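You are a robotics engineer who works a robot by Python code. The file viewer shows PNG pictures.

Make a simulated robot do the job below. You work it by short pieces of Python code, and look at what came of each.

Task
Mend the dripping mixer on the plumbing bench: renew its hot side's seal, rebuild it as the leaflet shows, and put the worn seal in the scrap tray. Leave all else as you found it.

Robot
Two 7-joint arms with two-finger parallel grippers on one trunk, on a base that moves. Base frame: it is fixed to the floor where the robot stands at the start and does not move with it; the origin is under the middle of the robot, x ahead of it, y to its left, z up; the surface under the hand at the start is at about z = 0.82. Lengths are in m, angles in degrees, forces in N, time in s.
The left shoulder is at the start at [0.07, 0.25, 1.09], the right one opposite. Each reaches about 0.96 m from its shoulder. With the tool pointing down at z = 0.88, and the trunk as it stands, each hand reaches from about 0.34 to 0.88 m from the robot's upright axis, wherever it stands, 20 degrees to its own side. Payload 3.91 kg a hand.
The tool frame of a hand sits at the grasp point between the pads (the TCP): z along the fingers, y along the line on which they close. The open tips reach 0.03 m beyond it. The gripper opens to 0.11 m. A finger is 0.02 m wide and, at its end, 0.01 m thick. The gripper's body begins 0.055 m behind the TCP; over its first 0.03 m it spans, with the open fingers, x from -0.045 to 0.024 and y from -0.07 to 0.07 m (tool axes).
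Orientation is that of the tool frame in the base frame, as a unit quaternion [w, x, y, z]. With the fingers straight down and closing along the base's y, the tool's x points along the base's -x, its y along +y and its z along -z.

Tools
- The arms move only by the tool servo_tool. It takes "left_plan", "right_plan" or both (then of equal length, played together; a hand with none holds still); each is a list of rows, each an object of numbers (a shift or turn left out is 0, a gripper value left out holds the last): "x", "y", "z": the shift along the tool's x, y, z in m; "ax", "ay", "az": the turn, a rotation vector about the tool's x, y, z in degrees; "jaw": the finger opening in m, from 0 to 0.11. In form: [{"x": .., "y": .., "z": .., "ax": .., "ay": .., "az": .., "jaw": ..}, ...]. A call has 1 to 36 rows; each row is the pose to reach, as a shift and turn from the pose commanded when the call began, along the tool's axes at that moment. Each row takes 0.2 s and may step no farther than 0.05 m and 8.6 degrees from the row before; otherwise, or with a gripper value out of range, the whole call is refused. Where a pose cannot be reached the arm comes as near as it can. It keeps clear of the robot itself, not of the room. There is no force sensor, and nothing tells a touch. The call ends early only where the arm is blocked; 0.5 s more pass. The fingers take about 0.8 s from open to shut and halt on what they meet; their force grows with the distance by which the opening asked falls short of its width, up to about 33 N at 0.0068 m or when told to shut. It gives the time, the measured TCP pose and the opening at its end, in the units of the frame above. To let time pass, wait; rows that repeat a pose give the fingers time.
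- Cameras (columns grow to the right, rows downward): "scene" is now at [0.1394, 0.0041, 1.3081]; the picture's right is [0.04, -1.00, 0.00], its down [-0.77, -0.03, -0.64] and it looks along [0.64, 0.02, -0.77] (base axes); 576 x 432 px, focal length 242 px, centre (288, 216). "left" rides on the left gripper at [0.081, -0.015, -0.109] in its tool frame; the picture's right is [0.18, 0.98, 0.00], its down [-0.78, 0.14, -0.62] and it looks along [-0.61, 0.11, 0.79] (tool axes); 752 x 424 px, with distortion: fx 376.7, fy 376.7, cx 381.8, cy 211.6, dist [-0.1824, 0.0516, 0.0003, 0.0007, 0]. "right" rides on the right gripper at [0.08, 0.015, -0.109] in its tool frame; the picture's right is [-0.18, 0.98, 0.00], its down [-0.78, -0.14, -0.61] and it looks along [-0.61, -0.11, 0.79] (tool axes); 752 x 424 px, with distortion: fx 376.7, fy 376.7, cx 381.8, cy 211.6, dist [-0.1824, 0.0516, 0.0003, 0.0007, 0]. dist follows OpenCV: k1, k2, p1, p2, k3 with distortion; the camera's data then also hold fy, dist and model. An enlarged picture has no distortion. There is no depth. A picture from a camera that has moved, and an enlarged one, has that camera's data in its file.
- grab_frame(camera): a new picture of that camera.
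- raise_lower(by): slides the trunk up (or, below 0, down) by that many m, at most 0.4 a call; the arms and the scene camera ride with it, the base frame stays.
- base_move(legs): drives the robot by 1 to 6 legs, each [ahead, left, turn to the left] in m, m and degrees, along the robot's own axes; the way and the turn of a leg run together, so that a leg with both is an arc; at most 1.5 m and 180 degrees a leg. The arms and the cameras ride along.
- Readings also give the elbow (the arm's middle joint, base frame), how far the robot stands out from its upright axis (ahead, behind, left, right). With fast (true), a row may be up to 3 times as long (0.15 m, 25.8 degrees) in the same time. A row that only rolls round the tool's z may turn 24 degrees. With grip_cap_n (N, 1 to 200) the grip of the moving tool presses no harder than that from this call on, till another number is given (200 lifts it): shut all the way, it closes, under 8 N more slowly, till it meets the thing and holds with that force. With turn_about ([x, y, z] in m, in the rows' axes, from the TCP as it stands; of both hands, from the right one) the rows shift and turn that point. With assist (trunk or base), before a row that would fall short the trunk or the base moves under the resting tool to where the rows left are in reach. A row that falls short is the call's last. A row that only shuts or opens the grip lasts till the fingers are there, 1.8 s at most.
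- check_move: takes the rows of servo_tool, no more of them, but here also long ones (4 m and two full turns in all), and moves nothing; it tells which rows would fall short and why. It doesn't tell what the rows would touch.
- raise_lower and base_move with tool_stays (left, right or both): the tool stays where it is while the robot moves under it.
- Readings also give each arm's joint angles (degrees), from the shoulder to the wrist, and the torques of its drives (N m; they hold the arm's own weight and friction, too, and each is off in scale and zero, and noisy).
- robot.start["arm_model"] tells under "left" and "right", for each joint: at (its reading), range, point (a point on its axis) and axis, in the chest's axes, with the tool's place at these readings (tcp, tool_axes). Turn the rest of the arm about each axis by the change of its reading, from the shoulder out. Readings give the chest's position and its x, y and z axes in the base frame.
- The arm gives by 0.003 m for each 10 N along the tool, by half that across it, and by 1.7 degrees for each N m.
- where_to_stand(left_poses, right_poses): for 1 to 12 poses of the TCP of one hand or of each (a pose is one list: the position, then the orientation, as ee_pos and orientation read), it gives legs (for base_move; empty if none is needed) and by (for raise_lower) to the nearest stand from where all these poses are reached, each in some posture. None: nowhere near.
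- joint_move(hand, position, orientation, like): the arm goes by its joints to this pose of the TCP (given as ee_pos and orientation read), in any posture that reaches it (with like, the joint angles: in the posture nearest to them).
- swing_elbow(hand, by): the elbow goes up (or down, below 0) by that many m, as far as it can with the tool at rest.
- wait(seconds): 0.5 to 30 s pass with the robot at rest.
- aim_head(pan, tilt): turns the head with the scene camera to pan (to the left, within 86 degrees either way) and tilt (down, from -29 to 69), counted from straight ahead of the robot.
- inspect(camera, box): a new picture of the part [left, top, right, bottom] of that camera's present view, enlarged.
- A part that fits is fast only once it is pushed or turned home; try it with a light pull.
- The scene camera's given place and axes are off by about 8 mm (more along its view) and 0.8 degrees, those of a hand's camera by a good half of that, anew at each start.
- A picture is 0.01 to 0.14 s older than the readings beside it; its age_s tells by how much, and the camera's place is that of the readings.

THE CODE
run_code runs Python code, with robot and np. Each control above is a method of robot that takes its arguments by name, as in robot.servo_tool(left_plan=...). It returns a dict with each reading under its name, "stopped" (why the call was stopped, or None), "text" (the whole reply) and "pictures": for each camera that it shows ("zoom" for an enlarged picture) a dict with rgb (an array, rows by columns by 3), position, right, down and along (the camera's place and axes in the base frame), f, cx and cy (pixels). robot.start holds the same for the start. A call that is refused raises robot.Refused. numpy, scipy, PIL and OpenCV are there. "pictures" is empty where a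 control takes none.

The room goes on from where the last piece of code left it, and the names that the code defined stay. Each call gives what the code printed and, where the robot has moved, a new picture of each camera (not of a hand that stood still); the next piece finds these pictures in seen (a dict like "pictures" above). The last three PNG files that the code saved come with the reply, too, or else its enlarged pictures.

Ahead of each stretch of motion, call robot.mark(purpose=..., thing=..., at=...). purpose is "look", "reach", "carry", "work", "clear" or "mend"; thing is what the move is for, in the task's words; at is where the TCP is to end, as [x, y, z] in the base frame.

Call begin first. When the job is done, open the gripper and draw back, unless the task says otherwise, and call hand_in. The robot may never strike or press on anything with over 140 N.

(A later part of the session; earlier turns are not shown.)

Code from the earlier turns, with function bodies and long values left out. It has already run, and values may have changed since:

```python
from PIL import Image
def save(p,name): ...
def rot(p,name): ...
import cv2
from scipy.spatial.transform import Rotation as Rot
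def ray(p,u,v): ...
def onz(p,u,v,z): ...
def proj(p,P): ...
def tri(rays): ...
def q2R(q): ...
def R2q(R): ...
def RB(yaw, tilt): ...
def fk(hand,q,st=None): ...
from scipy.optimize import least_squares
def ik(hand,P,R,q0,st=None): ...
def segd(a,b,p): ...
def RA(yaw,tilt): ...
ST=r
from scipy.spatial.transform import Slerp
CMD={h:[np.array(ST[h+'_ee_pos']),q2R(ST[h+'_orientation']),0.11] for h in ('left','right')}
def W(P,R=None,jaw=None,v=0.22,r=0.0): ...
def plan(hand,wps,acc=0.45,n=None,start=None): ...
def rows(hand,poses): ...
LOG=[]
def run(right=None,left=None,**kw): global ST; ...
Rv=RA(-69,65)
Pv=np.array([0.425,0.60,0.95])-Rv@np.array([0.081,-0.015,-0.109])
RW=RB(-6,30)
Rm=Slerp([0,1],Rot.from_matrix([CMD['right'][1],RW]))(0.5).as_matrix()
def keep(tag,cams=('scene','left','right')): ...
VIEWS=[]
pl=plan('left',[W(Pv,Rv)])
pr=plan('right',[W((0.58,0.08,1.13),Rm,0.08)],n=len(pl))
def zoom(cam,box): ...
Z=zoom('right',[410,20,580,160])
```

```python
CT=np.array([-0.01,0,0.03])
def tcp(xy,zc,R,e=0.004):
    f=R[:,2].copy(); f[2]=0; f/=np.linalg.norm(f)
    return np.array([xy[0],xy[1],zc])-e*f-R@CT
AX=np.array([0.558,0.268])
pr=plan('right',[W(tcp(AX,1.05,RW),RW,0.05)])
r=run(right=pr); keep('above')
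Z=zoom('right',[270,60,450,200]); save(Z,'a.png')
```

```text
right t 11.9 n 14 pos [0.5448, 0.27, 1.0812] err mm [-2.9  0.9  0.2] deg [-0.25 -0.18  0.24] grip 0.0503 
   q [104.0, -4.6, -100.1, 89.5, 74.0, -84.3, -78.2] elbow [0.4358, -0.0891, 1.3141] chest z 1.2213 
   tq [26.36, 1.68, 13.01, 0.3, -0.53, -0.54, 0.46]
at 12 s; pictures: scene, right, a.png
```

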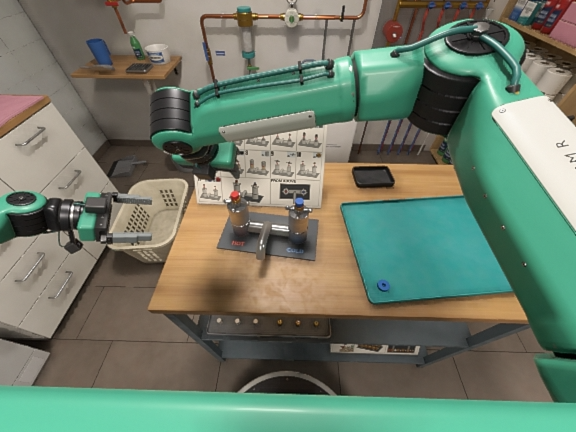

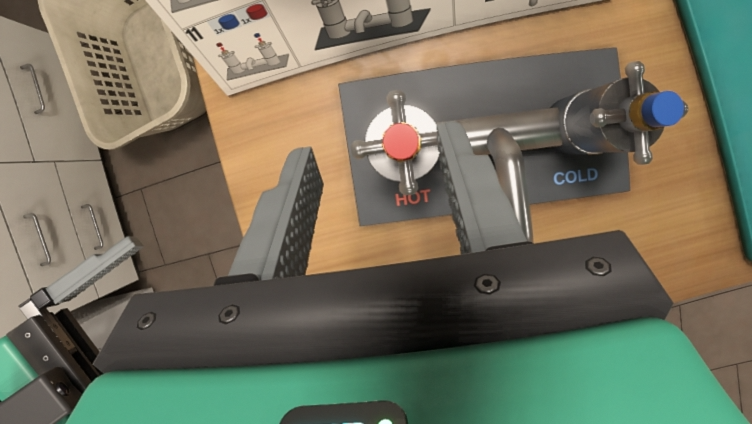

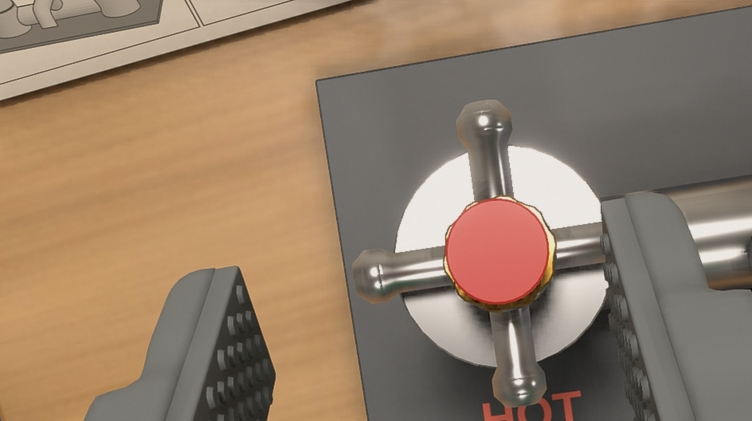

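```python
def projN(p,P):
    q=np.asarray(P,float)-p['position']
    z=q@p['along'];x=q@p['right']/z;y=q@p['down']/z
    r2=x*x+y*y; bad=(z<=0)|(r2>2.2)
    if p.get('dist') is not None:
        k1,k2,p1,p2,k3=p['dist']; s=1+k1*r2+k2*r2*r2+k3*r2**3
        x,y=x*s+2*p1*x*y+p2*(r2+2*x*x), y*s+p1*(r2+2*y*y)+2*p2*x*y
    o=np.stack([p['cx']+p['f']*x,p['cy']+p.get('fy',p['f'])*y],-1)
    o[bad]=-1e4
    return o
def rect(p,O,U,V,w,h,res):
    a,b=np.meshgrid(np.arange(w)*res,np.arange(h)*res)
    uv=projN(p,np.array(O)+a[...,None]*np.array(U)+b[...,None]*np.array(V)).astype(np.float32)-0.5
    return cv2.remap(np.ascontiguousarray(p['rgb']).astype(np.uint8),uv[...,0],uv[...,1],cv2.INTER_CUBIC)
for i,v in enumerate(VIEWS): print(i,v['tag'],v['cam'],v['p']['position'])
LO=np.array([0.87,0.47,1.09]);LU=np.array([0.01,-1,0.]);LV=np.array([-0.19,0,-0.257]);LV/=np.linalg.norm(LV)
ims=[rect(v['p'],LO,LU,LV,470,350,0.001) for v in VIEWS]
Image.fromarray(np.vstack([np.hstack(ims[i:i+3]) for i in (0,3,6)])).save('a.png')
ZLf=zoom('left',[230,130,430,250]); rot(ZLf,'b.png')
```

```text
0 stand scene [0.1204 0.1143 1.4364]
1 stand left [0.5067 0.4324 1.2275]
2 stand right [ 0.57   -0.0542  1.2853]
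3 mid scene [0.1188 0.1158 1.4376]
4 mid left [0.4228 0.6001 0.9513]
5 mid right [0.5303 0.0323 1.2508]
6 above scene [0.1188 0.1168 1.4379]
7 above left [0.4228 0.5999 0.9514]
8 above right [0.558  0.2541 1.2166]
at 12 s; pictures: a.png, b.png
```

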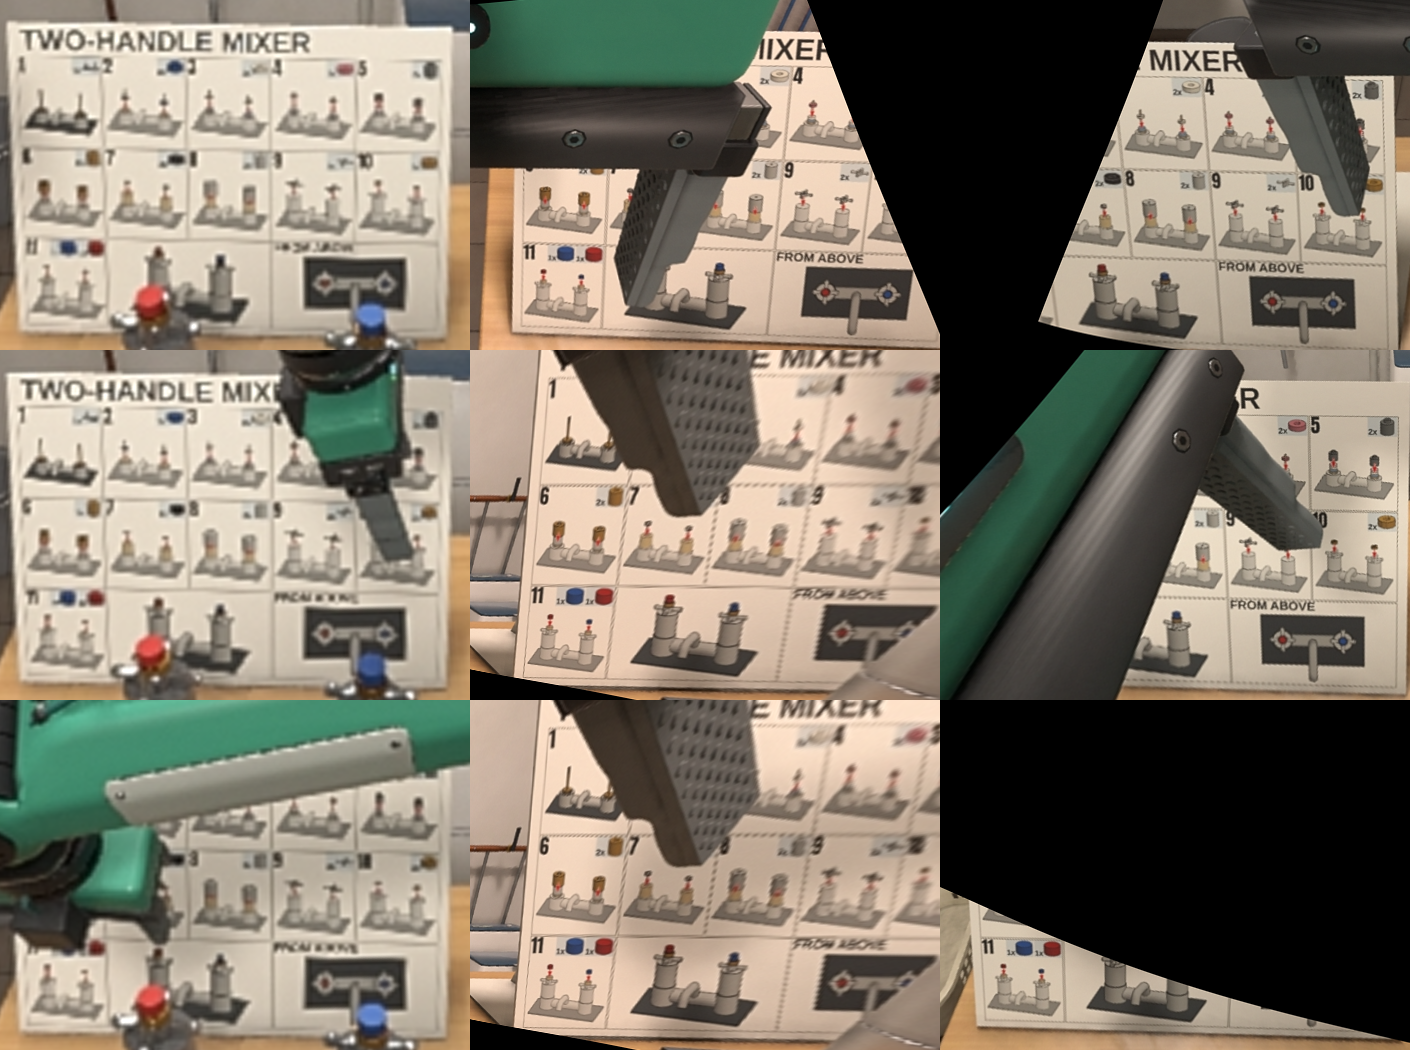

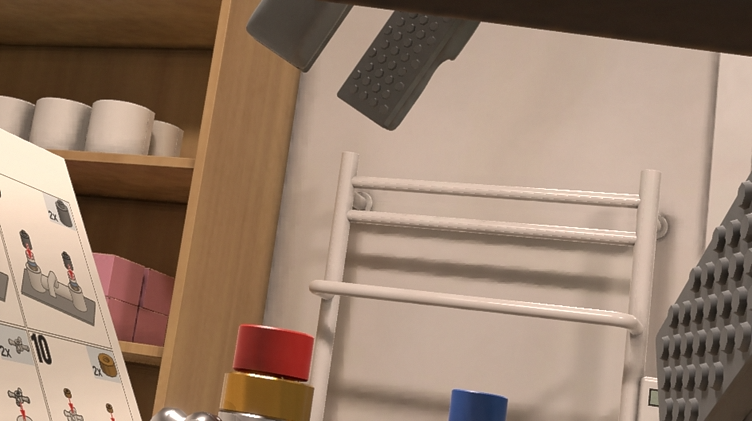

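```python
def raysN(p,uv):
    uv=np.asarray(uv,float).reshape(-1,2); f=p['f']
    if p.get('dist') is not None:
        K=np.array([[f,0,p['cx']],[0,p.get('fy',f),p['cy']],[0,0,1.]])
        xy=cv2.undistortPointsIter(uv[:,None,:],K,np.array(p['dist'],float),None,None,(3,100,1e-10))[:,0]
    else: xy=(uv-[p['cx'],p['cy']])/f
    return np.column_stack([xy,np.ones(len(xy))])
res=0.0005
def nrm(g):
    g=g.astype(np.float32); m=cv2.GaussianBlur(g,(0,0),25); return np.clip(128+200*(g/(m+5)-1),0,255).astype(np.uint8)
# sharper pictures of the present views
ex=[]
for cam,box in (('right',[150,0,470,100]),('right',[420,0,740,100]),('left',[370,0,660,170]),('left',[370,120,660,260])):
    ex.append(dict(tag='above',cam=cam,p=zoom(cam,box),r=VIEWS[-1]['r']))
VV=[VIEWS[i] for i in (0,1,2,4,5,8)]+ex
G=[nrm(cv2.cvtColor(rect(v['p'],LO,LU,LV,940,700,res),cv2.COLOR_RGB2GRAY)) for v in VV]
sift=cv2.SIFT_create(); KD=[sift.detectAndCompute(g,None) for g in G]
PAIRS=[]
for i in range(len(VV)):
  for j in range(i+1,len(VV)):
    (k1,d1),(k2,d2)=KD[i],KD[j]
    if d1 is None or d2 is None: continue
    p1=np.array([k.pt for k in k1]);p2=np.array([k.pt for k in k2])
    D=np.linalg.norm(d1[:,None]-d2[None],axis=2) if len(k1)*len(k2)<4e6 else None
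    from scipy.spatial.distance import cdist
    D=cdist(d1,d2)+1e4*(cdist(p1,p2)>70)
    b=D.argmin(1); s=np.sort(D,1); ok=(s[:,0]<0.8*s[:,1])&(s[:,0]<300)
    if ok.sum()<10: continue
    H,m=cv2.findHomography(p1[ok],p2[b[ok]],cv2.RANSAC,2.0)
    if H is None or m.sum()<10: continue
    # refine by patch correlation
    gw=cv2.warpPerspective(G[j],H,(940,700),flags=cv2.INTER_CUBIC|cv2.WARP_INVERSE_MAP)
    a=cv2.GaussianBlur(G[i],(0,0),2).astype(np.float32); gw=cv2.GaussianBlur(gw,(0,0),2).astype(np.float32)
    A=[];B=[]
    for x,y in cv2.goodFeaturesToTrack(a,300,0.02,18)[:,0].astype(int):
        if x<30 or y<30 or x>909 or y>669: continue
        c=cv2.matchTemplate(gw[y-26:y+27,x-26:x+27],a[y-20:y+21,x-20:x+21],cv2.TM_CCOEFF_NORMED)
        _,mx,_,(u,v)=cv2.minMaxLoc(c)
        if mx<0.93 or u in(0,12) or v in(0,12): continue
        du=0.5*(c[v,u-1]-c[v,u+1])/(c[v,u-1]-2*mx+c[v,u+1]); dv=0.5*(c[v-1,u]-c[v+1,u])/(c[v-1,u]-2*mx+c[v+1,u])
        A.append((x,y));B.append((x+u-6+du,y+v-6+dv))
    if len(A)<6: continue
    A=np.array(A,float);B=cv2.perspectiveTransform(np.array(B,float)[:,None],H)[:,0]
    f=lambda v,Q: raysN(v['p'],projN(v['p'],LO+Q[:,:1]*res*LU+Q[:,1:]*res*LV))
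    PAIRS.append((VV[i],VV[j],f(VV[i],A),f(VV[j],B))); print(i,j,int(m.sum()),len(A))
# finger and plate pictures
ZF=zoom('right',[290,105,490,205]); save(ZF,'a.png')
def up(p,box,k,name):
    im=Image.fromarray(p['rgb'].astype(np.uint8)).crop(box); im.resize((im.width*k,im.height*k),Image.BICUBIC).save(name)
up(VIEWS[2]['p'],(210,100,560,210),4,'b.png'); up(VIEWS[5]['p'],(240,20,590,200),4,'c.png')
```

```text
0 1 30 76
0 2 77 90
0 3 21 34
0 4 60 59
0 5 12 17
0 6 17 24
0 9 10 10
1 2 145 82
1 3 145 114
1 4 194 61
1 5 115 37
1 6 50 42
1 8 168 111
1 9 44 49
2 3 13 8
2 4 262 90
2 5 17 8
2 6 16 19
3 4 18 40
3 5 95 36
3 6 58 48
3 8 179 130
3 9 162 148
4 8 18 59
5 6 54 47
5 8 45 36
6 8 82 47
8 9 375 81
at 12 s; pictures: a.png, b.png, c.png
```

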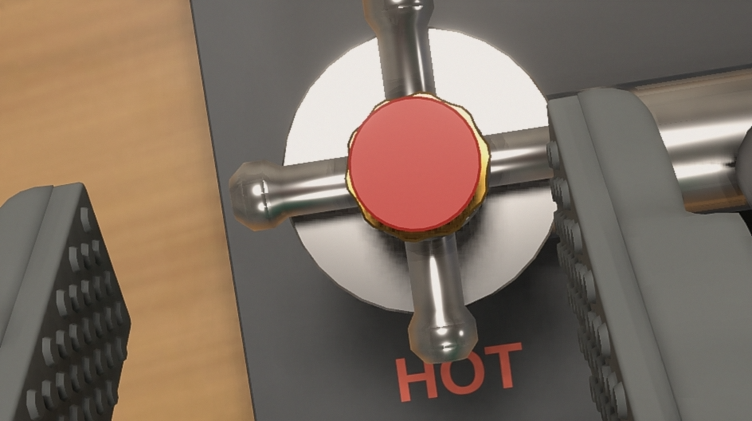

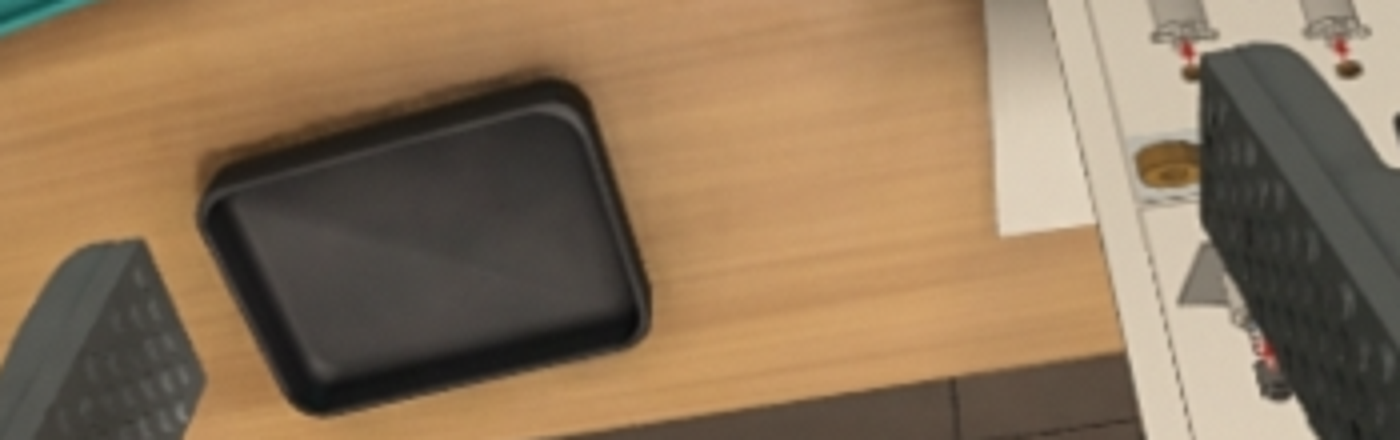

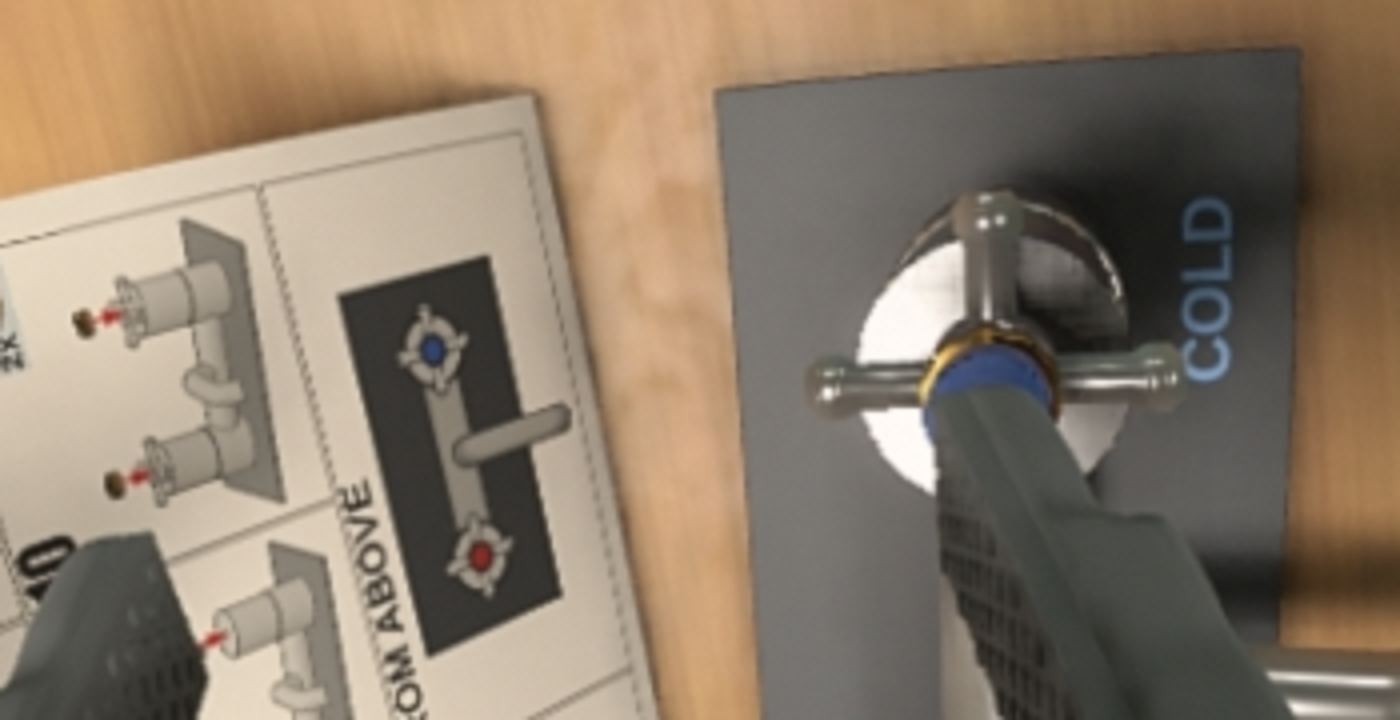

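```python
Za=zoom('right',[320,60,540,240]); save(Za,'a.png')
Zb=zoom('right',[500,30,720,210]); save(Zb,'b.png')
Zc=zoom('left',[230,0,480,70]); rot(Zc,'c.png')
```

```text
at 12 s; pictures: a.png, b.png, c.png
```

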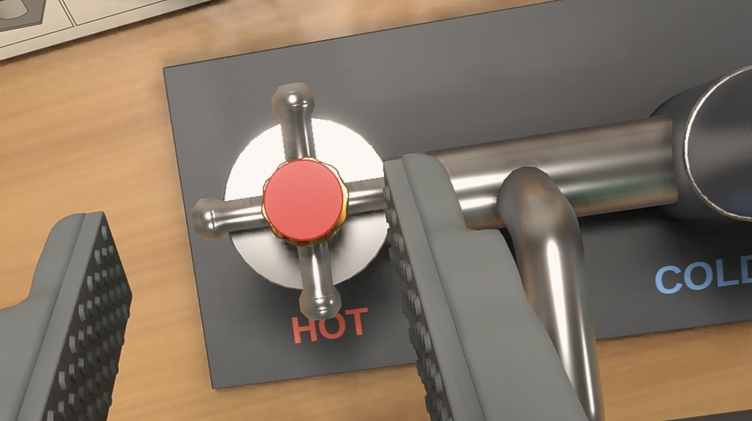

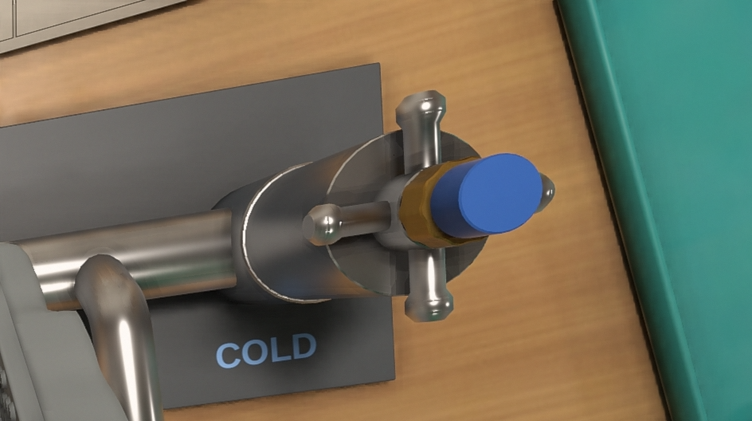

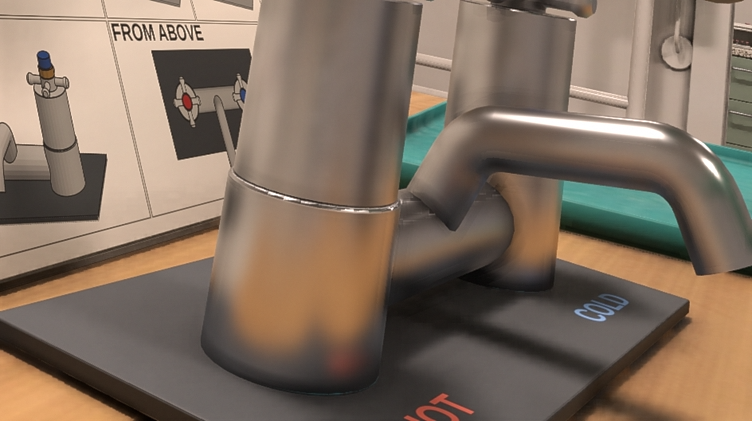

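```python
def camM(p):
    M=np.column_stack([p['right'],p['down'],p['along']]); u,s,vt=np.linalg.svd(M); return u@vt
def ru(u,v): return (752-u,421-v)
V8=VIEWS[8]
# nominal mount of the right camera in the tool frame
def mount(v):
    h=v['cam'];R=q2R(v['r'][h+'_orientation']);P=np.array(v['r'][h+'_ee_pos'])
    return R.T@(v['p']['position']-P),R.T@camM(v['p'])
ms=[mount(VIEWS[i]) for i in (2,5,8)]; print([m[0] for m in ms])
MP=np.mean([m[0] for m in ms],0); MR=Rot.from_matrix([m[1] for m in ms]).mean().as_matrix(); print(MR)
def toolpose(p):
    R=camM(p)@MR.T; return p['position']-R@MP,R
Zd=zoom('left',[300,95,425,165])
PT={'FL':[('right',Za,(164,68)),('left',VIEWS[1]['p'],(246.5,68.5))],
    'NL':[('right',Za,(213,388))],
    'FR':[('right',Zb,(380,63)),('right',VIEWS[5]['p'],(419,42.5))],
    'NR':[('right',Zb,(395,379)),('right',VIEWS[5]['p'],(565,31.75)),('left',Zc,ru(689,300))],
    'cap':[('right',ZF,(414,163.5)),('left',Zd,ru(406.5,67))],
    'bcap':[('right',Zb,(499,193)),('left',Zd,ru(751,173))]}
del PT['bcap']; del PT['NL']
FING=[(VIEWS[2]['p'],0.1103,-1,1,(245.75,159.5)),(VIEWS[2]['p'],0.1103,-1,-1,(261.5,195)),(VIEWS[2]['p'],0.1103,1,1,(510.25,113.5)),(VIEWS[2]['p'],0.1103,1,-1,(510,156.5)),
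 (VIEWS[5]['p'],0.0799,-1,1,(278.25,153)),(VIEWS[5]['p'],0.0799,-1,-1,(291.75,187.5)),(VIEWS[5]['p'],0.0799,1,1,(473.5,118.25)),
 (ZF,0.0503,-1,1,(83,182)),(ZF,0.0503,-1,-1,(131,322)),(ZF,0.0503,1,1,(548,98))]
CI={'right':0,'left':1,'scene':2}
def cpose(p,d):
    M=camM(p); return p['position']+M@d[:3],M@Rot.from_rotvec(d[3:]).as_matrix()
def fixp(p,d):
    o,M=cpose(p,d); q=dict(p); q.update(position=o,right=M[:,0],down=M[:,1],along=M[:,2]); return q
LN=np.cross(LU,LV);LN/=np.linalg.norm(LN)
def resid(x,verbose=False):
    D=x[:18].reshape(3,6); n=LN+x[18]*LU+x[19]*LV; c=LO+x[20]*LN; out=[];info={}
    for a,b,ra,rb in PAIRS:
        oa,Ma=cpose(a['p'],D[CI[a['cam']]]);ob,Mb=cpose(b['p'],D[CI[b['cam']]])
        da=ra@Ma.T;db=rb@Mb.T
        A=oa+da*(((c-oa)@n)/(da@n))[:,None];B=ob+db*(((c-ob)@n)/(db@n))[:,None]
        e=np.column_stack([(A-B)@LU,(A-B)@LV])*1000; out.append(e.ravel()/0.5*np.sqrt(6/len(e)))
        if verbose: print(a['cam'],a['tag'],b['cam'],b['tag'],e.mean(0).round(2),e.std(0).round(2))
    for k,obs in PT.items():
        rs=[ray(fixp(p,D[CI[cam]]),*uv) for cam,p,uv in obs]; P,ee=tri(rs)
        for o,d in rs: out.append(np.cross(P-o,d)*1000/0.4)
        if verbose: print(k,P,np.array(ee)*1000)
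    for p,w,sy,sx,uv in FING:
        P,R=toolpose(p); X=P+R@np.array([sx*x[21],sy*(w/2+x[22]),0.0298]); o,d=ray(fixp(p,D[0]),*uv)
        e=np.cross(X-o,d)*1000; out.append(e/0.25)
        if verbose: print('f',np.linalg.norm(e).round(2),end=' ')
    P,R=toolpose(ZF)
    for sx,uv in ((1,ru(337,95)),(-1,ru(393,130))):
        X=P+R@np.array([sx*x[21],0.0503/2+x[22],0.0298]); o,d=ray(fixp(ZLf,D[1]),*uv); e=np.cross(X-o,d)*1000; out.append(e/0.5)
        if verbose: print('\nlf',e.round(2))
    out+= [D[:2,:3].ravel()/0.004,D[:2,3:].ravel()/0.008,D[2,:3]/0.008,D[2,3:]/0.014,[(x[21]-0.0098)/0.0005,(x[22]-0.0005)/0.0007]]
    return np.concatenate(out)
x0=np.zeros(23);x0[21]=0.01
s=least_squares(resid,x0,loss='soft_l1',x_scale=0.001); resid(s.x,True); CAL=s.x[:18].reshape(3,6)
print(CAL[:,:3]*1000,np.degrees(CAL[:,3:]),s.x[21:])
```

```text
[array([ 0.0806,  0.0153, -0.1093]), array([ 0.0809,  0.0132, -0.1091]), array([ 0.0808,  0.015 , -0.1096])]
[[-0.1778 -0.775  -0.6064]
 [ 0.9841 -0.1392 -0.1107]
 [ 0.0014 -0.6165  0.7874]]
scene stand left stand [-0.83 -0.02] [0.99 0.82]
scene stand right stand [-0.24 -0.26] [0.4  0.42]
scene stand left mid [78.21  0.9 ] [0.69 1.09]
scene stand right mid [-1.26 -0.39] [0.34 0.45]
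scene stand right above [ 0.06 -0.05] [0.5  0.55]
scene stand right above [-0.13  0.  ] [0.6  0.31]
scene stand left above [77.87  0.16] [0.36 0.41]
left stand right stand [0.94 0.27] [0.74 0.41]
left stand left mid [-0.55 -0.38] [0.43 0.39]
left stand right mid [0.03 0.29] [0.62 0.37]
left stand right above [-0.3  -0.61] [0.24 0.5 ]
left stand right above [-0.32 -0.57] [0.13 0.41]
left stand left above [-0.5  -0.27] [0.34 0.46]
left stand left above [-0.54 -0.33] [0.3  0.38]
right stand left mid [0.14 0.07] [0.88 0.41]
right stand right mid [-0.92 -0.04] [0.33 0.2 ]
right stand right above [ 0.24 -0.24] [0.13 0.22]
right stand right above [-0.01 -0.14] [0.12 0.24]
left mid right mid [0.09 0.37] [0.56 0.23]
left mid right above [0.27 0.05] [0.32 0.2 ]
left mid right above [0.31 0.08] [0.27 0.18]
left mid left above [-0.03  0.06] [0.15 0.38]
left mid left above [0.04 0.1 ] [0.19 0.19]
right mid left above [-0.12 -0.26] [0.82 0.2 ]
right above right above [0.09 0.04] [0.32 0.18]
right above left above [-0.18 -0.14] [0.31 0.3 ]
right above left above [-0.23 -0.11] [0.28 0.17]
left above left above [ 0.13 -0.14] [0.1  0.08]
FL [0.6489 0.3104 0.8199] [0.1063 0.1063]
FR [0.614  0.0213 0.8237] [0.1401 0.1401]
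NR [0.4655 0.0388 0.8241] [0.1273 0.3418 0.3329]
cap [0.5668 0.2592 0.9809] [0.0936 0.0936]
f 0.56 f 0.23 f 0.27 f 0.32 f 0.4 f 0.92 f 0.45 f 0.24 f 0.17 f 0.51 
lf [2.77 1.14 0.22]

lf [ 3.81  0.49 -3.04]
[[ 2.031   1.2569  4.1134]
 [ 2.8846  2.648  -1.4608]
 [-2.7292 -0.2093  6.3485]] [[-0.2777  0.0329  0.2691]
 [ 0.0537  0.1781  0.1036]
 [-0.2005  1.1782  0.4838]] [0.0097 0.0005]
at 12 s; pictures: 055_zoom.png
```

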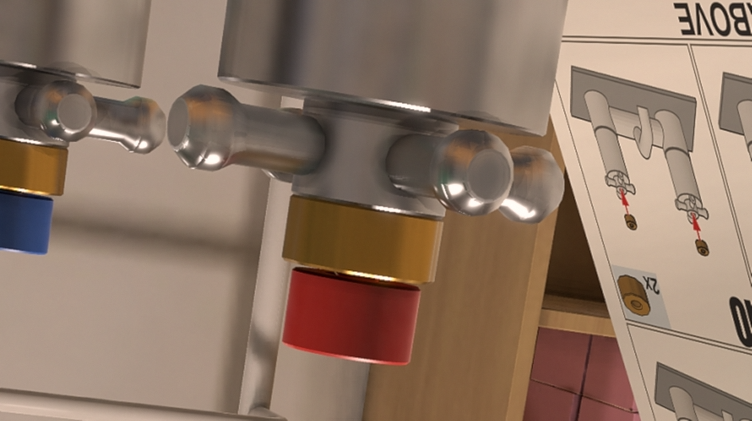

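```python
PAIRS=[p for p in PAIRS if not(p[0]['cam']=='scene' and p[1]['cam']=='left' and p[1]['tag']!='stand')]
s=least_squares(resid,x0,loss='soft_l1',x_scale=0.001); resid(s.x,True); CAL=s.x[:18].reshape(3,6)
print(CAL[:,:3]*1000,np.degrees(CAL[:,3:]),s.x[21:])
def FX(cam,p): return fixp(p,CAL[CI[cam]])
def fingerpts(P,R,w):
    out=[]
    for sy in (-1,1):
        out.append([P+R@np.array([x,sy*(w/2+0.0005),z]) for x,z in ((0.01,0.0),(0.01,0.03),(-0.01,0.03),(-0.01,0.0))])
    return out
def overlay(cam,p,polys,flip=False,name='a.png',k=2):
    im=cv2.resize(np.ascontiguousarray(p['rgb']).astype(np.uint8),None,fx=k,fy=k,interpolation=cv2.INTER_CUBIC); q=FX(cam,p)
    for pl in polys:
        uv=(projN(q,np.array(pl))*k-0.5)*16
        cv2.polylines(im,[uv.astype(np.int32)],False,(0,255,0),1,cv2.LINE_AA,4)
    Image.fromarray(im[::-1,::-1] if flip else im).save(name)
Zf=zoom('left',[280,185,405,255])
P,R=toolpose(ZF); print(P,ST['right_ee_pos'],CMD['right'][0])
overlay('left',Zf,fingerpts(P,R,0.0503),True,'a.png')
overlay('right',ZF,fingerpts(P,R,0.0503),False,'b.png')
```

```text
scene stand left stand [-0.09  0.12] [0.48 0.6 ]
scene stand right stand [ 0.43 -0.04] [0.52 0.35]
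scene stand right mid [-0.3   0.05] [0.46 0.34]
scene stand right above [-0.03 -0.13] [0.5  0.56]
scene stand right above [-0.04 -0.05] [0.47 0.32]
left stand right stand [0.59 0.17] [0.48 0.28]
left stand left mid [-0.2  -0.35] [0.39 0.47]
left stand right mid [-0.17  0.29] [0.47 0.31]
left stand right above [-0.27 -0.51] [0.21 0.44]
left stand right above [-0.29 -0.48] [0.1  0.33]
left stand left above [-0.2  -0.21] [0.34 0.5 ]
left stand left above [ 0.12 -0.49] [0.32 0.39]
right stand left mid [0.03 0.32] [0.83 0.47]
right stand right mid [-0.89  0.11] [0.34 0.17]
right stand right above [ 0.28 -0.27] [0.16 0.23]
right stand right above [ 0.07 -0.18] [0.2  0.24]
left mid right mid [-0.26  0.23] [0.25 0.26]
left mid right above [ 0.26 -0.03] [0.2  0.14]
left mid right above [ 0.25 -0.02] [0.12 0.17]
left mid left above [-0.03  0.06] [0.15 0.38]
left mid left above [0.04 0.1 ] [0.19 0.18]
right mid left above [ 0.21 -0.1 ] [0.66 0.2 ]
right above right above [0.09 0.04] [0.32 0.18]
right above left above [-0.2  -0.05] [0.12 0.17]
right above left above [-0.21  0.  ] [0.09 0.12]
left above left above [ 0.12 -0.14] [0.1  0.08]
FL [0.649  0.3105 0.8192] [0.021 0.021]
FR [0.6143 0.0213 0.8228] [0.0646 0.0646]
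NR [0.4659 0.0389 0.8236] [0.2933 0.4744 0.5774]
cap [0.5668 0.2592 0.9807] [0.0297 0.0297]
f 0.59 f 0.28 f 0.24 f 0.26 f 0.39 f 0.94 f 0.54 f 0.23 f 0.2 f 0.66 
lf [3.07 1.28 0.23]

lf [ 4.11  0.6  -3.12]
[[ 2.2051  1.1829  4.7899]
 [ 0.7854  3.313  -1.6079]
 [ 3.9394  3.087   6.6846]] [[-0.2546 -0.0013  0.2626]
 [ 0.1868  0.4958  0.1229]
 [-0.0238  0.7358  0.5644]] [0.0097 0.0002]
[0.5449 0.2698 1.0815] [0.5448, 0.27, 1.0812] [0.5477 0.2691 1.081 ]
at 12 s; pictures: a.png, b.png
```

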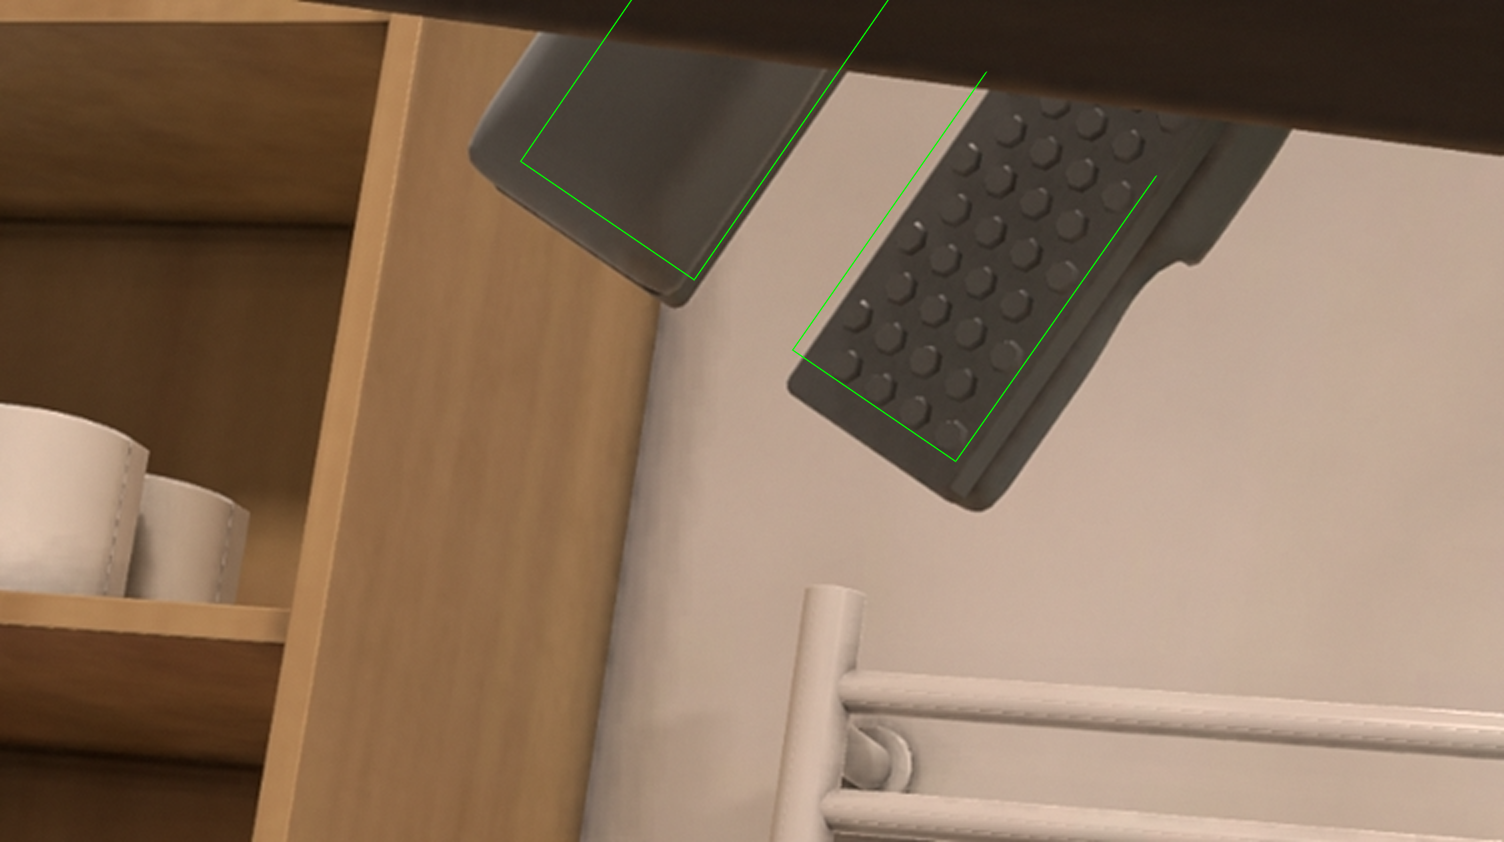

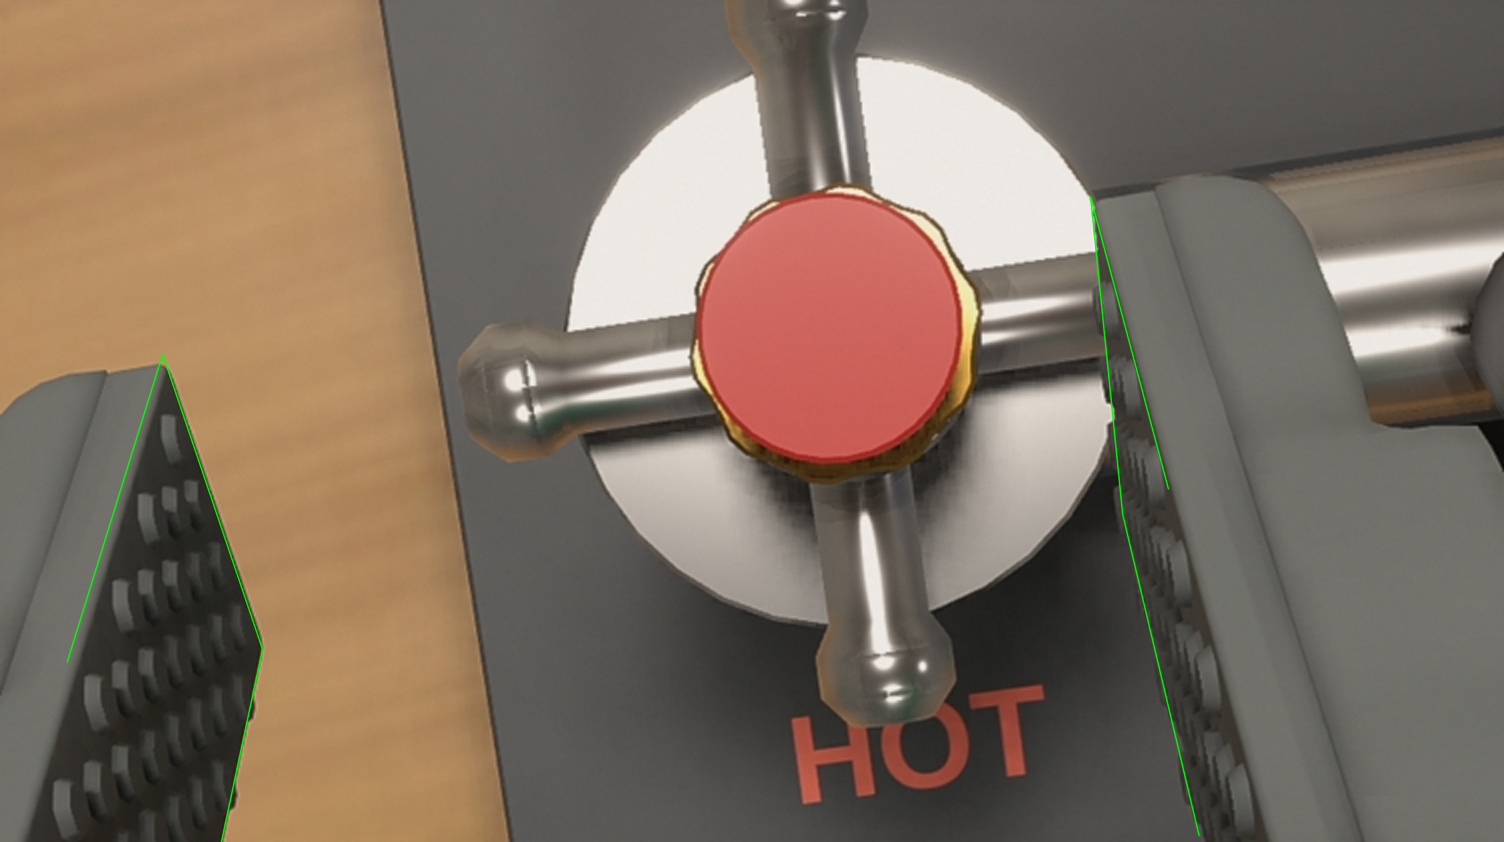

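```python
LF=[(Zf,toolpose(ZF),0.0503,1,1,ru(785/2,386/2)),(Zf,toolpose(ZF),0.0503,1,-1,ru(950/2,497/2))]
def resid2(x,verbose=False):
    D=x[:18].reshape(3,6); n=LN+x[18]*LU+x[19]*LV; c=LO+x[20]*LN; out=[]
    for a,b,ra,rb in PAIRS:
        oa,Ma=cpose(a['p'],D[CI[a['cam']]]);ob,Mb=cpose(b['p'],D[CI[b['cam']]])
        da=ra@Ma.T;db=rb@Mb.T
        A=oa+da*(((c-oa)@n)/(da@n))[:,None];B=ob+db*(((c-ob)@n)/(db@n))[:,None]
        e=np.column_stack([(A-B)@LU,(A-B)@LV])*1000; out.append(e.ravel()/0.6*np.sqrt(3/len(e)))
        if verbose>1: print(a['cam'],a['tag'],b['cam'],b['tag'],e.mean(0).round(2),e.std(0).round(2))
    for k,obs in PT.items():
        rs=[ray(fixp(p,D[CI[cam]]),*uv) for cam,p,uv in obs]; P,ee=tri(rs)
        for o,d in rs: out.append(np.cross(P-o,d)*1000/0.4)
        if verbose: print(k,P,np.array(ee)*1000)
    for p,w,sy,sx,uv in FING:
        P,R=toolpose(p); X=P+R@np.array([sx*x[21],sy*(w/2+x[22]),0.0298]); o,d=ray(fixp(p,D[0]),*uv)
        e=np.cross(X-o,d)*1000; out.append(e/0.4)
        if verbose: print('f',np.linalg.norm(e).round(2),end=' ')
    for p,(P,R),w,sy,sx,uv in LF:
        X=P+R@np.array([sx*0.01,sy*(w/2+x[22]),0.03]); o,d=ray(fixp(p,D[1]),*uv); e=np.cross(X-o,d)*1000; out.append(e/0.15)
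        if verbose: print('\nlf',e.round(2))
    out+= [D[:2,:3].ravel()/0.004,D[:2,3:].ravel()/0.008,D[2,:3]/0.008,D[2,3:]/0.014,[(x[21]-0.0098)/0.0005,(x[22]-0.0005)/0.001]]
    return np.concatenate(out)
s=least_squares(resid2,s.x,x_scale=0.001); resid2(s.x,2); CAL=s.x[:18].reshape(3,6)
print(CAL[:,:3]*1000,np.degrees(CAL[:,3:]),s.x[21:])
cap=tri([ray(FX(c,p),*uv) for c,p,uv in PT['cap']])[0]
for c,p,d in (('right',ZF,132),('left',Zd,128.5)):
    q=FX(c,p); print(c,d/q['f']*((cap-q['position'])@q['along']))
```

```text
scene stand left stand [-0.17  0.24] [0.48 0.64]
scene stand right stand [ 0.67 -0.11] [0.53 0.4 ]
scene stand right mid [-0.61  0.17] [0.41 0.41]
scene stand right above [-0.   -0.17] [0.51 0.55]
scene stand right above [ 0.1  -0.14] [0.44 0.33]
left stand right stand [0.91 0.07] [0.63 0.32]
left stand left mid [-0.18 -0.45] [0.33 0.56]
left stand right mid [-0.44  0.41] [0.58 0.32]
left stand right above [ 0.09 -0.95] [0.19 0.35]
left stand right above [ 0.03 -0.9 ] [0.17 0.3 ]
left stand left above [-0.15 -0.32] [0.21 0.63]
left stand left above [-0.09 -0.45] [0.19 0.54]
right stand left mid [0.1  0.42] [0.81 0.48]
right stand right mid [-1.55  0.27] [0.36 0.14]
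right stand right above [ 0.18 -0.4 ] [0.14 0.22]
right stand right above [-0.02 -0.29] [0.17 0.25]
left mid right mid [-0.56  0.38] [0.34 0.23]
left mid right above [ 0.25 -0.14] [0.22 0.24]
left mid right above [ 0.19 -0.1 ] [0.19 0.3 ]
left mid left above [-0.03  0.06] [0.15 0.38]
left mid left above [0.04 0.09] [0.19 0.18]
right mid left above [ 0.49 -0.25] [0.72 0.17]
right above right above [0.09 0.04] [0.32 0.18]
right above left above [-0.19  0.08] [0.21 0.21]
right above left above [-0.16  0.11] [0.2  0.25]
left above left above [ 0.13 -0.14] [0.1  0.08]
FL [0.6492 0.3105 0.8233] [0.3074 0.3074]
FR [0.6134 0.0207 0.8247] [0.1365 0.1365]
NR [0.4647 0.0392 0.826 ] [0.4191 0.3522 0.3318]
cap [0.5668 0.2591 0.9831] [0.1297 0.1297]
f 0.23 f 0.1 f 0.04 f 0.65 f 0.32 f 0.95 f 0.36 f 0.33 f 0.29 f 0.33 
lf [0.14 0.06 0.02]

lf [ 0.18  0.03 -0.12]
[[ 2.7201  1.7222  1.1614]
 [ 4.9913  3.4534 -2.7542]
 [ 6.1598  1.2074  2.8182]] [[-0.2788 -0.2051  0.4815]
 [-0.2024 -0.2174  0.2366]
 [-0.029   0.6274  0.6443]] [0.0098 0.0014]
right 0.02189957893091872
left 0.021915979026993035
at 12 s; pictures: none, as the robot has not moved
```

```python
from PIL import ImageDraw
AX=np.array([0.5668,0.2591])
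def base(cam): return robot.grab_frame(camera=cam)['pictures'][cam]
def zoomat(cam,pts,minw=125):
    p=FX(cam,base(cam)); uv=projN(p,np.array(pts)); Hh,Ww=p['rgb'].shape[:2]
    lo=uv.min(0);hi=uv.max(0);c=(lo+hi)/2; w=max(hi[0]-lo[0],(hi[1]-lo[1])*Ww/Hh,minw); h=w*Hh/Ww
    l=np.clip(c[0]-w/2,0,Ww-w);t=np.clip(c[1]-h/2,0,Hh-h)
    return zoom(cam,[l,t,l+w,t+h])
def side(z0,z1,hw=0.04,xy=None,res=0.0001,cam='left',fing=None):
    xy=AX if xy is None else np.array(xy); p0=FX(cam,base(cam))
    d=np.r_[xy-p0['position'][:2],0]; d/=np.linalg.norm(d); U=np.cross(d,[0,0,1.]); V=np.array([0,0,-1.])
    O=np.r_[xy,z1]-hw*U; w=int(2*hw/res);h=int((z1-z0)/res)
    Z=FX(cam,zoomat(cam,[O,O+2*hw*U,O+(z1-z0)*V,O+2*hw*U+(z1-z0)*V]))
    raw=rect(Z,O,U,V,w,h,res); im=Image.fromarray(raw); D=ImageDraw.Draw(im)
    for mm in range(int(np.ceil(z0*1000)),int(z1*1000)+1):
        y=(z1-mm/1000)/res; D.line([(0,y),(14 if mm%5==0 else 6,y)],fill=(0,255,0))
        if mm%5==0: D.text((16,y-5),str(mm),fill=(0,255,0))
    for y in range(0,h,20): D.line([(w/2,y),(w/2,y+4)],fill=(0,255,0))
    global SV; SV=dict(O=O,U=U,V=V,res=res,raw=raw,d=d,Z=Z)
    return im
def top(z,hw=0.03,xy=None,res=0.0001,circ=(),cam='right'):
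    xy=AX if xy is None else np.array(xy); U=np.array([0,-1.,0]);V=np.array([-1.,0,0]); O=np.r_[xy,z]-hw*U-hw*V; w=int(round(2*hw/res))
    Z=FX(cam,zoomat(cam,[O,O+2*hw*U,O+2*hw*V,O+2*hw*(U+V)]))
    raw=rect(Z,O,U,V,w,w,res); im=Image.fromarray(raw); D=ImageDraw.Draw(im); c=w/2
    D.line([(c-6,c),(c+6,c)],fill=(0,255,0));D.line([(c,c-6),(c,c+6)],fill=(0,255,0))
    for r in circ:
        for a in range(0,360,15): D.arc([c-r/res,c-r/res,c+r/res,c+r/res],a,a+4,fill=(0,255,0))
    global TV; TV=dict(O=O,U=U,V=V,res=res,raw=raw,Z=Z)
    return im
def fitc(r0,xy=None,dr=0.0015,ang=None,T=None):
    T=T or TV; res=T['res']; g=cv2.GaussianBlur(T['raw'].astype(np.float32),(0,0),1.2); w=g.shape[0]
    c=np.array([w/2,w/2.]) if xy is None else np.array([(np.r_[xy,0]-T['O'])@T['U'],(np.r_[xy,0]-T['O'])@T['V']])/res
    r=r0/res; A=np.radians(np.arange(0,360,4.) if ang is None else np.array(ang,float))
    for d in (dr/res,min(dr/res,5)):
        rr=np.arange(r-d,r+d,0.25); X=(c[0]+np.outer(np.cos(A),rr)).astype(np.float32);Y=(c[1]-np.outer(np.sin(A),rr)).astype(np.float32)
        s=cv2.remap(g,X,Y,cv2.INTER_CUBIC); e=np.linalg.norm(s[:,4:]-s[:,:-4],axis=2); k=e.argmax(1)+2
        pts=np.column_stack([X[np.arange(len(A)),k],Y[np.arange(len(A)),k]]).astype(float)
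        f=least_squares(lambda x:np.linalg.norm(pts-x[:2],axis=1)-x[2],np.r_[c,r],loss='cauchy',f_scale=0.7); c=f.x[:2];r=f.x[2]
    P=T['O']+c[0]*res*T['U']+c[1]*res*T['V']
    return P[:2],round(float(2*r*res*1000),2),round(float((np.abs(f.fun)<1.2).mean()),2)
def cat(ims,name):
    H=max(i.height for i in ims); o=Image.new('RGB',(sum(i.width for i in ims),H)); x=0
    for i in ims: o.paste(i,(x,0)); x+=i.width
    o.save(name)
def now():
    return toolpose(base('right'))
cat([side(0.93,0.995),top(0.983,0.04,circ=(0.011,))],'a.png'); print(fitc(0.011))
cat([side(0.82,0.955,res=0.0002),top(0.943,0.04,circ=(0.027,))],'b.png'); print(fitc(0.027,dr=0.003))
```

```text
(array([0.5668, 0.259 ]), 21.81, 0.52)
(array([0.5665, 0.2592]), 54.27, 0.68)
at 12 s; pictures: a.png, b.png
```

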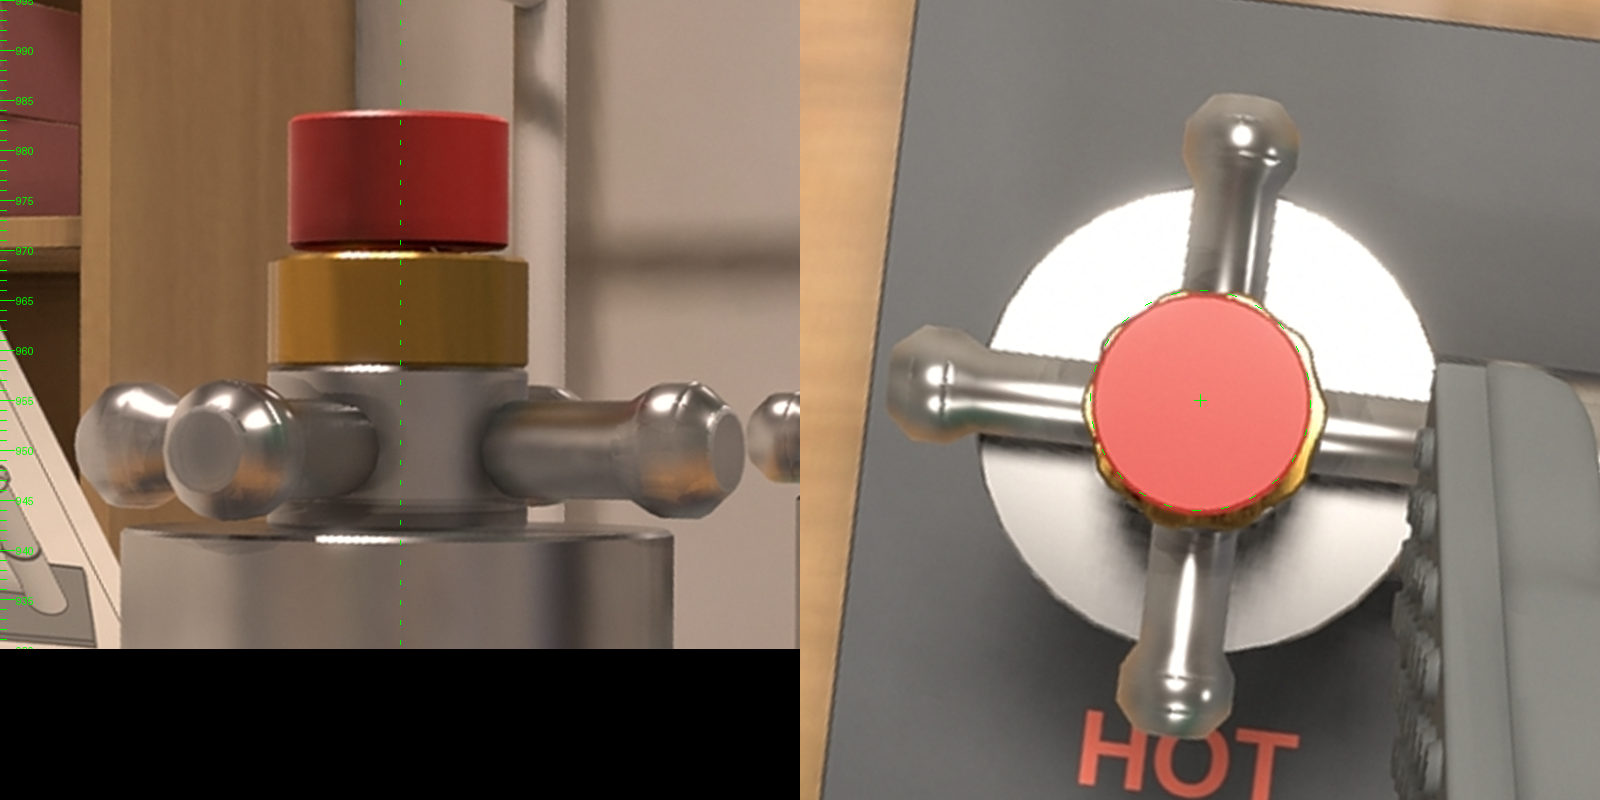

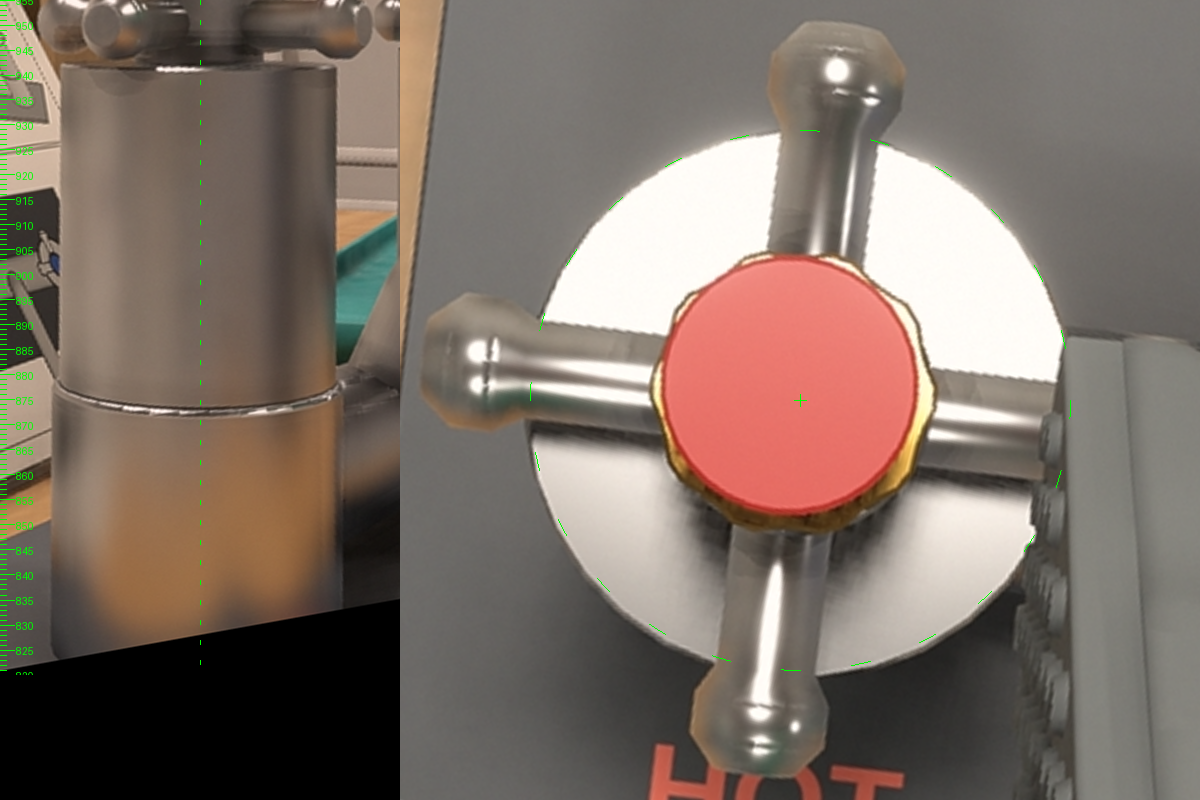

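```python
AX=np.array([0.5666,0.2591])
P,R=now(); CMD['right'][0]=P; CMD['right'][1]=R
RW=RB(-5.8,30)
def state(xy=None):
    P,R=now(); C=P+R@CT; f=R[:,2].copy(); f[2]=0; f/=np.linalg.norm(f)
    a=C+0.004*f
    print('fingers: axis',a[:2].round(4),'corner z',round(a[2],4),'| vs cmd mm',((P-CMD['right'][0])*1000).round(2),'deg',np.degrees(Rot.from_matrix(R@CMD['right'][1].T).as_rotvec()).round(2))
    return a
robot.mark(purpose='reach',thing='red cap of the hot side',at=tcp(AX,0.9718,RW).tolist())
pr=plan('right',[W(tcp(AX,1.005,RW),RW,0.038,r=0.015),W(tcp(AX,0.9718,RW),v=0.08)])
r=run(right=pr); state()
cat([side(0.95,1.01),top(0.983,0.03,circ=(0.011,))],'a.png'); print(fitc(0.011))
```

```text
right t 13.6 n 6 pos [0.5569, 0.259, 1.0028] err mm [ 0.6 -1.1  0. ] deg [ 0.26 -0.09 -0.07] grip 0.0388 
   q [97.4, -4.1, -105.3, 89.0, 67.5, -79.8, -76.1] elbow [0.4441, -0.0919, 1.2669] chest z 1.2213 
   tq [26.79, 0.19, 12.99, 0.88, -0.6, -0.37, 0.44]
fingers: axis [0.5679 0.2569] corner z 0.9722 | vs cmd mm [ 1.31 -2.28  0.4 ] deg [ 0.1  -0.05 -0.09]
(array([0.5675, 0.2579]), 21.71, 0.61)
at 14 s; pictures: scene, right, a.png
```

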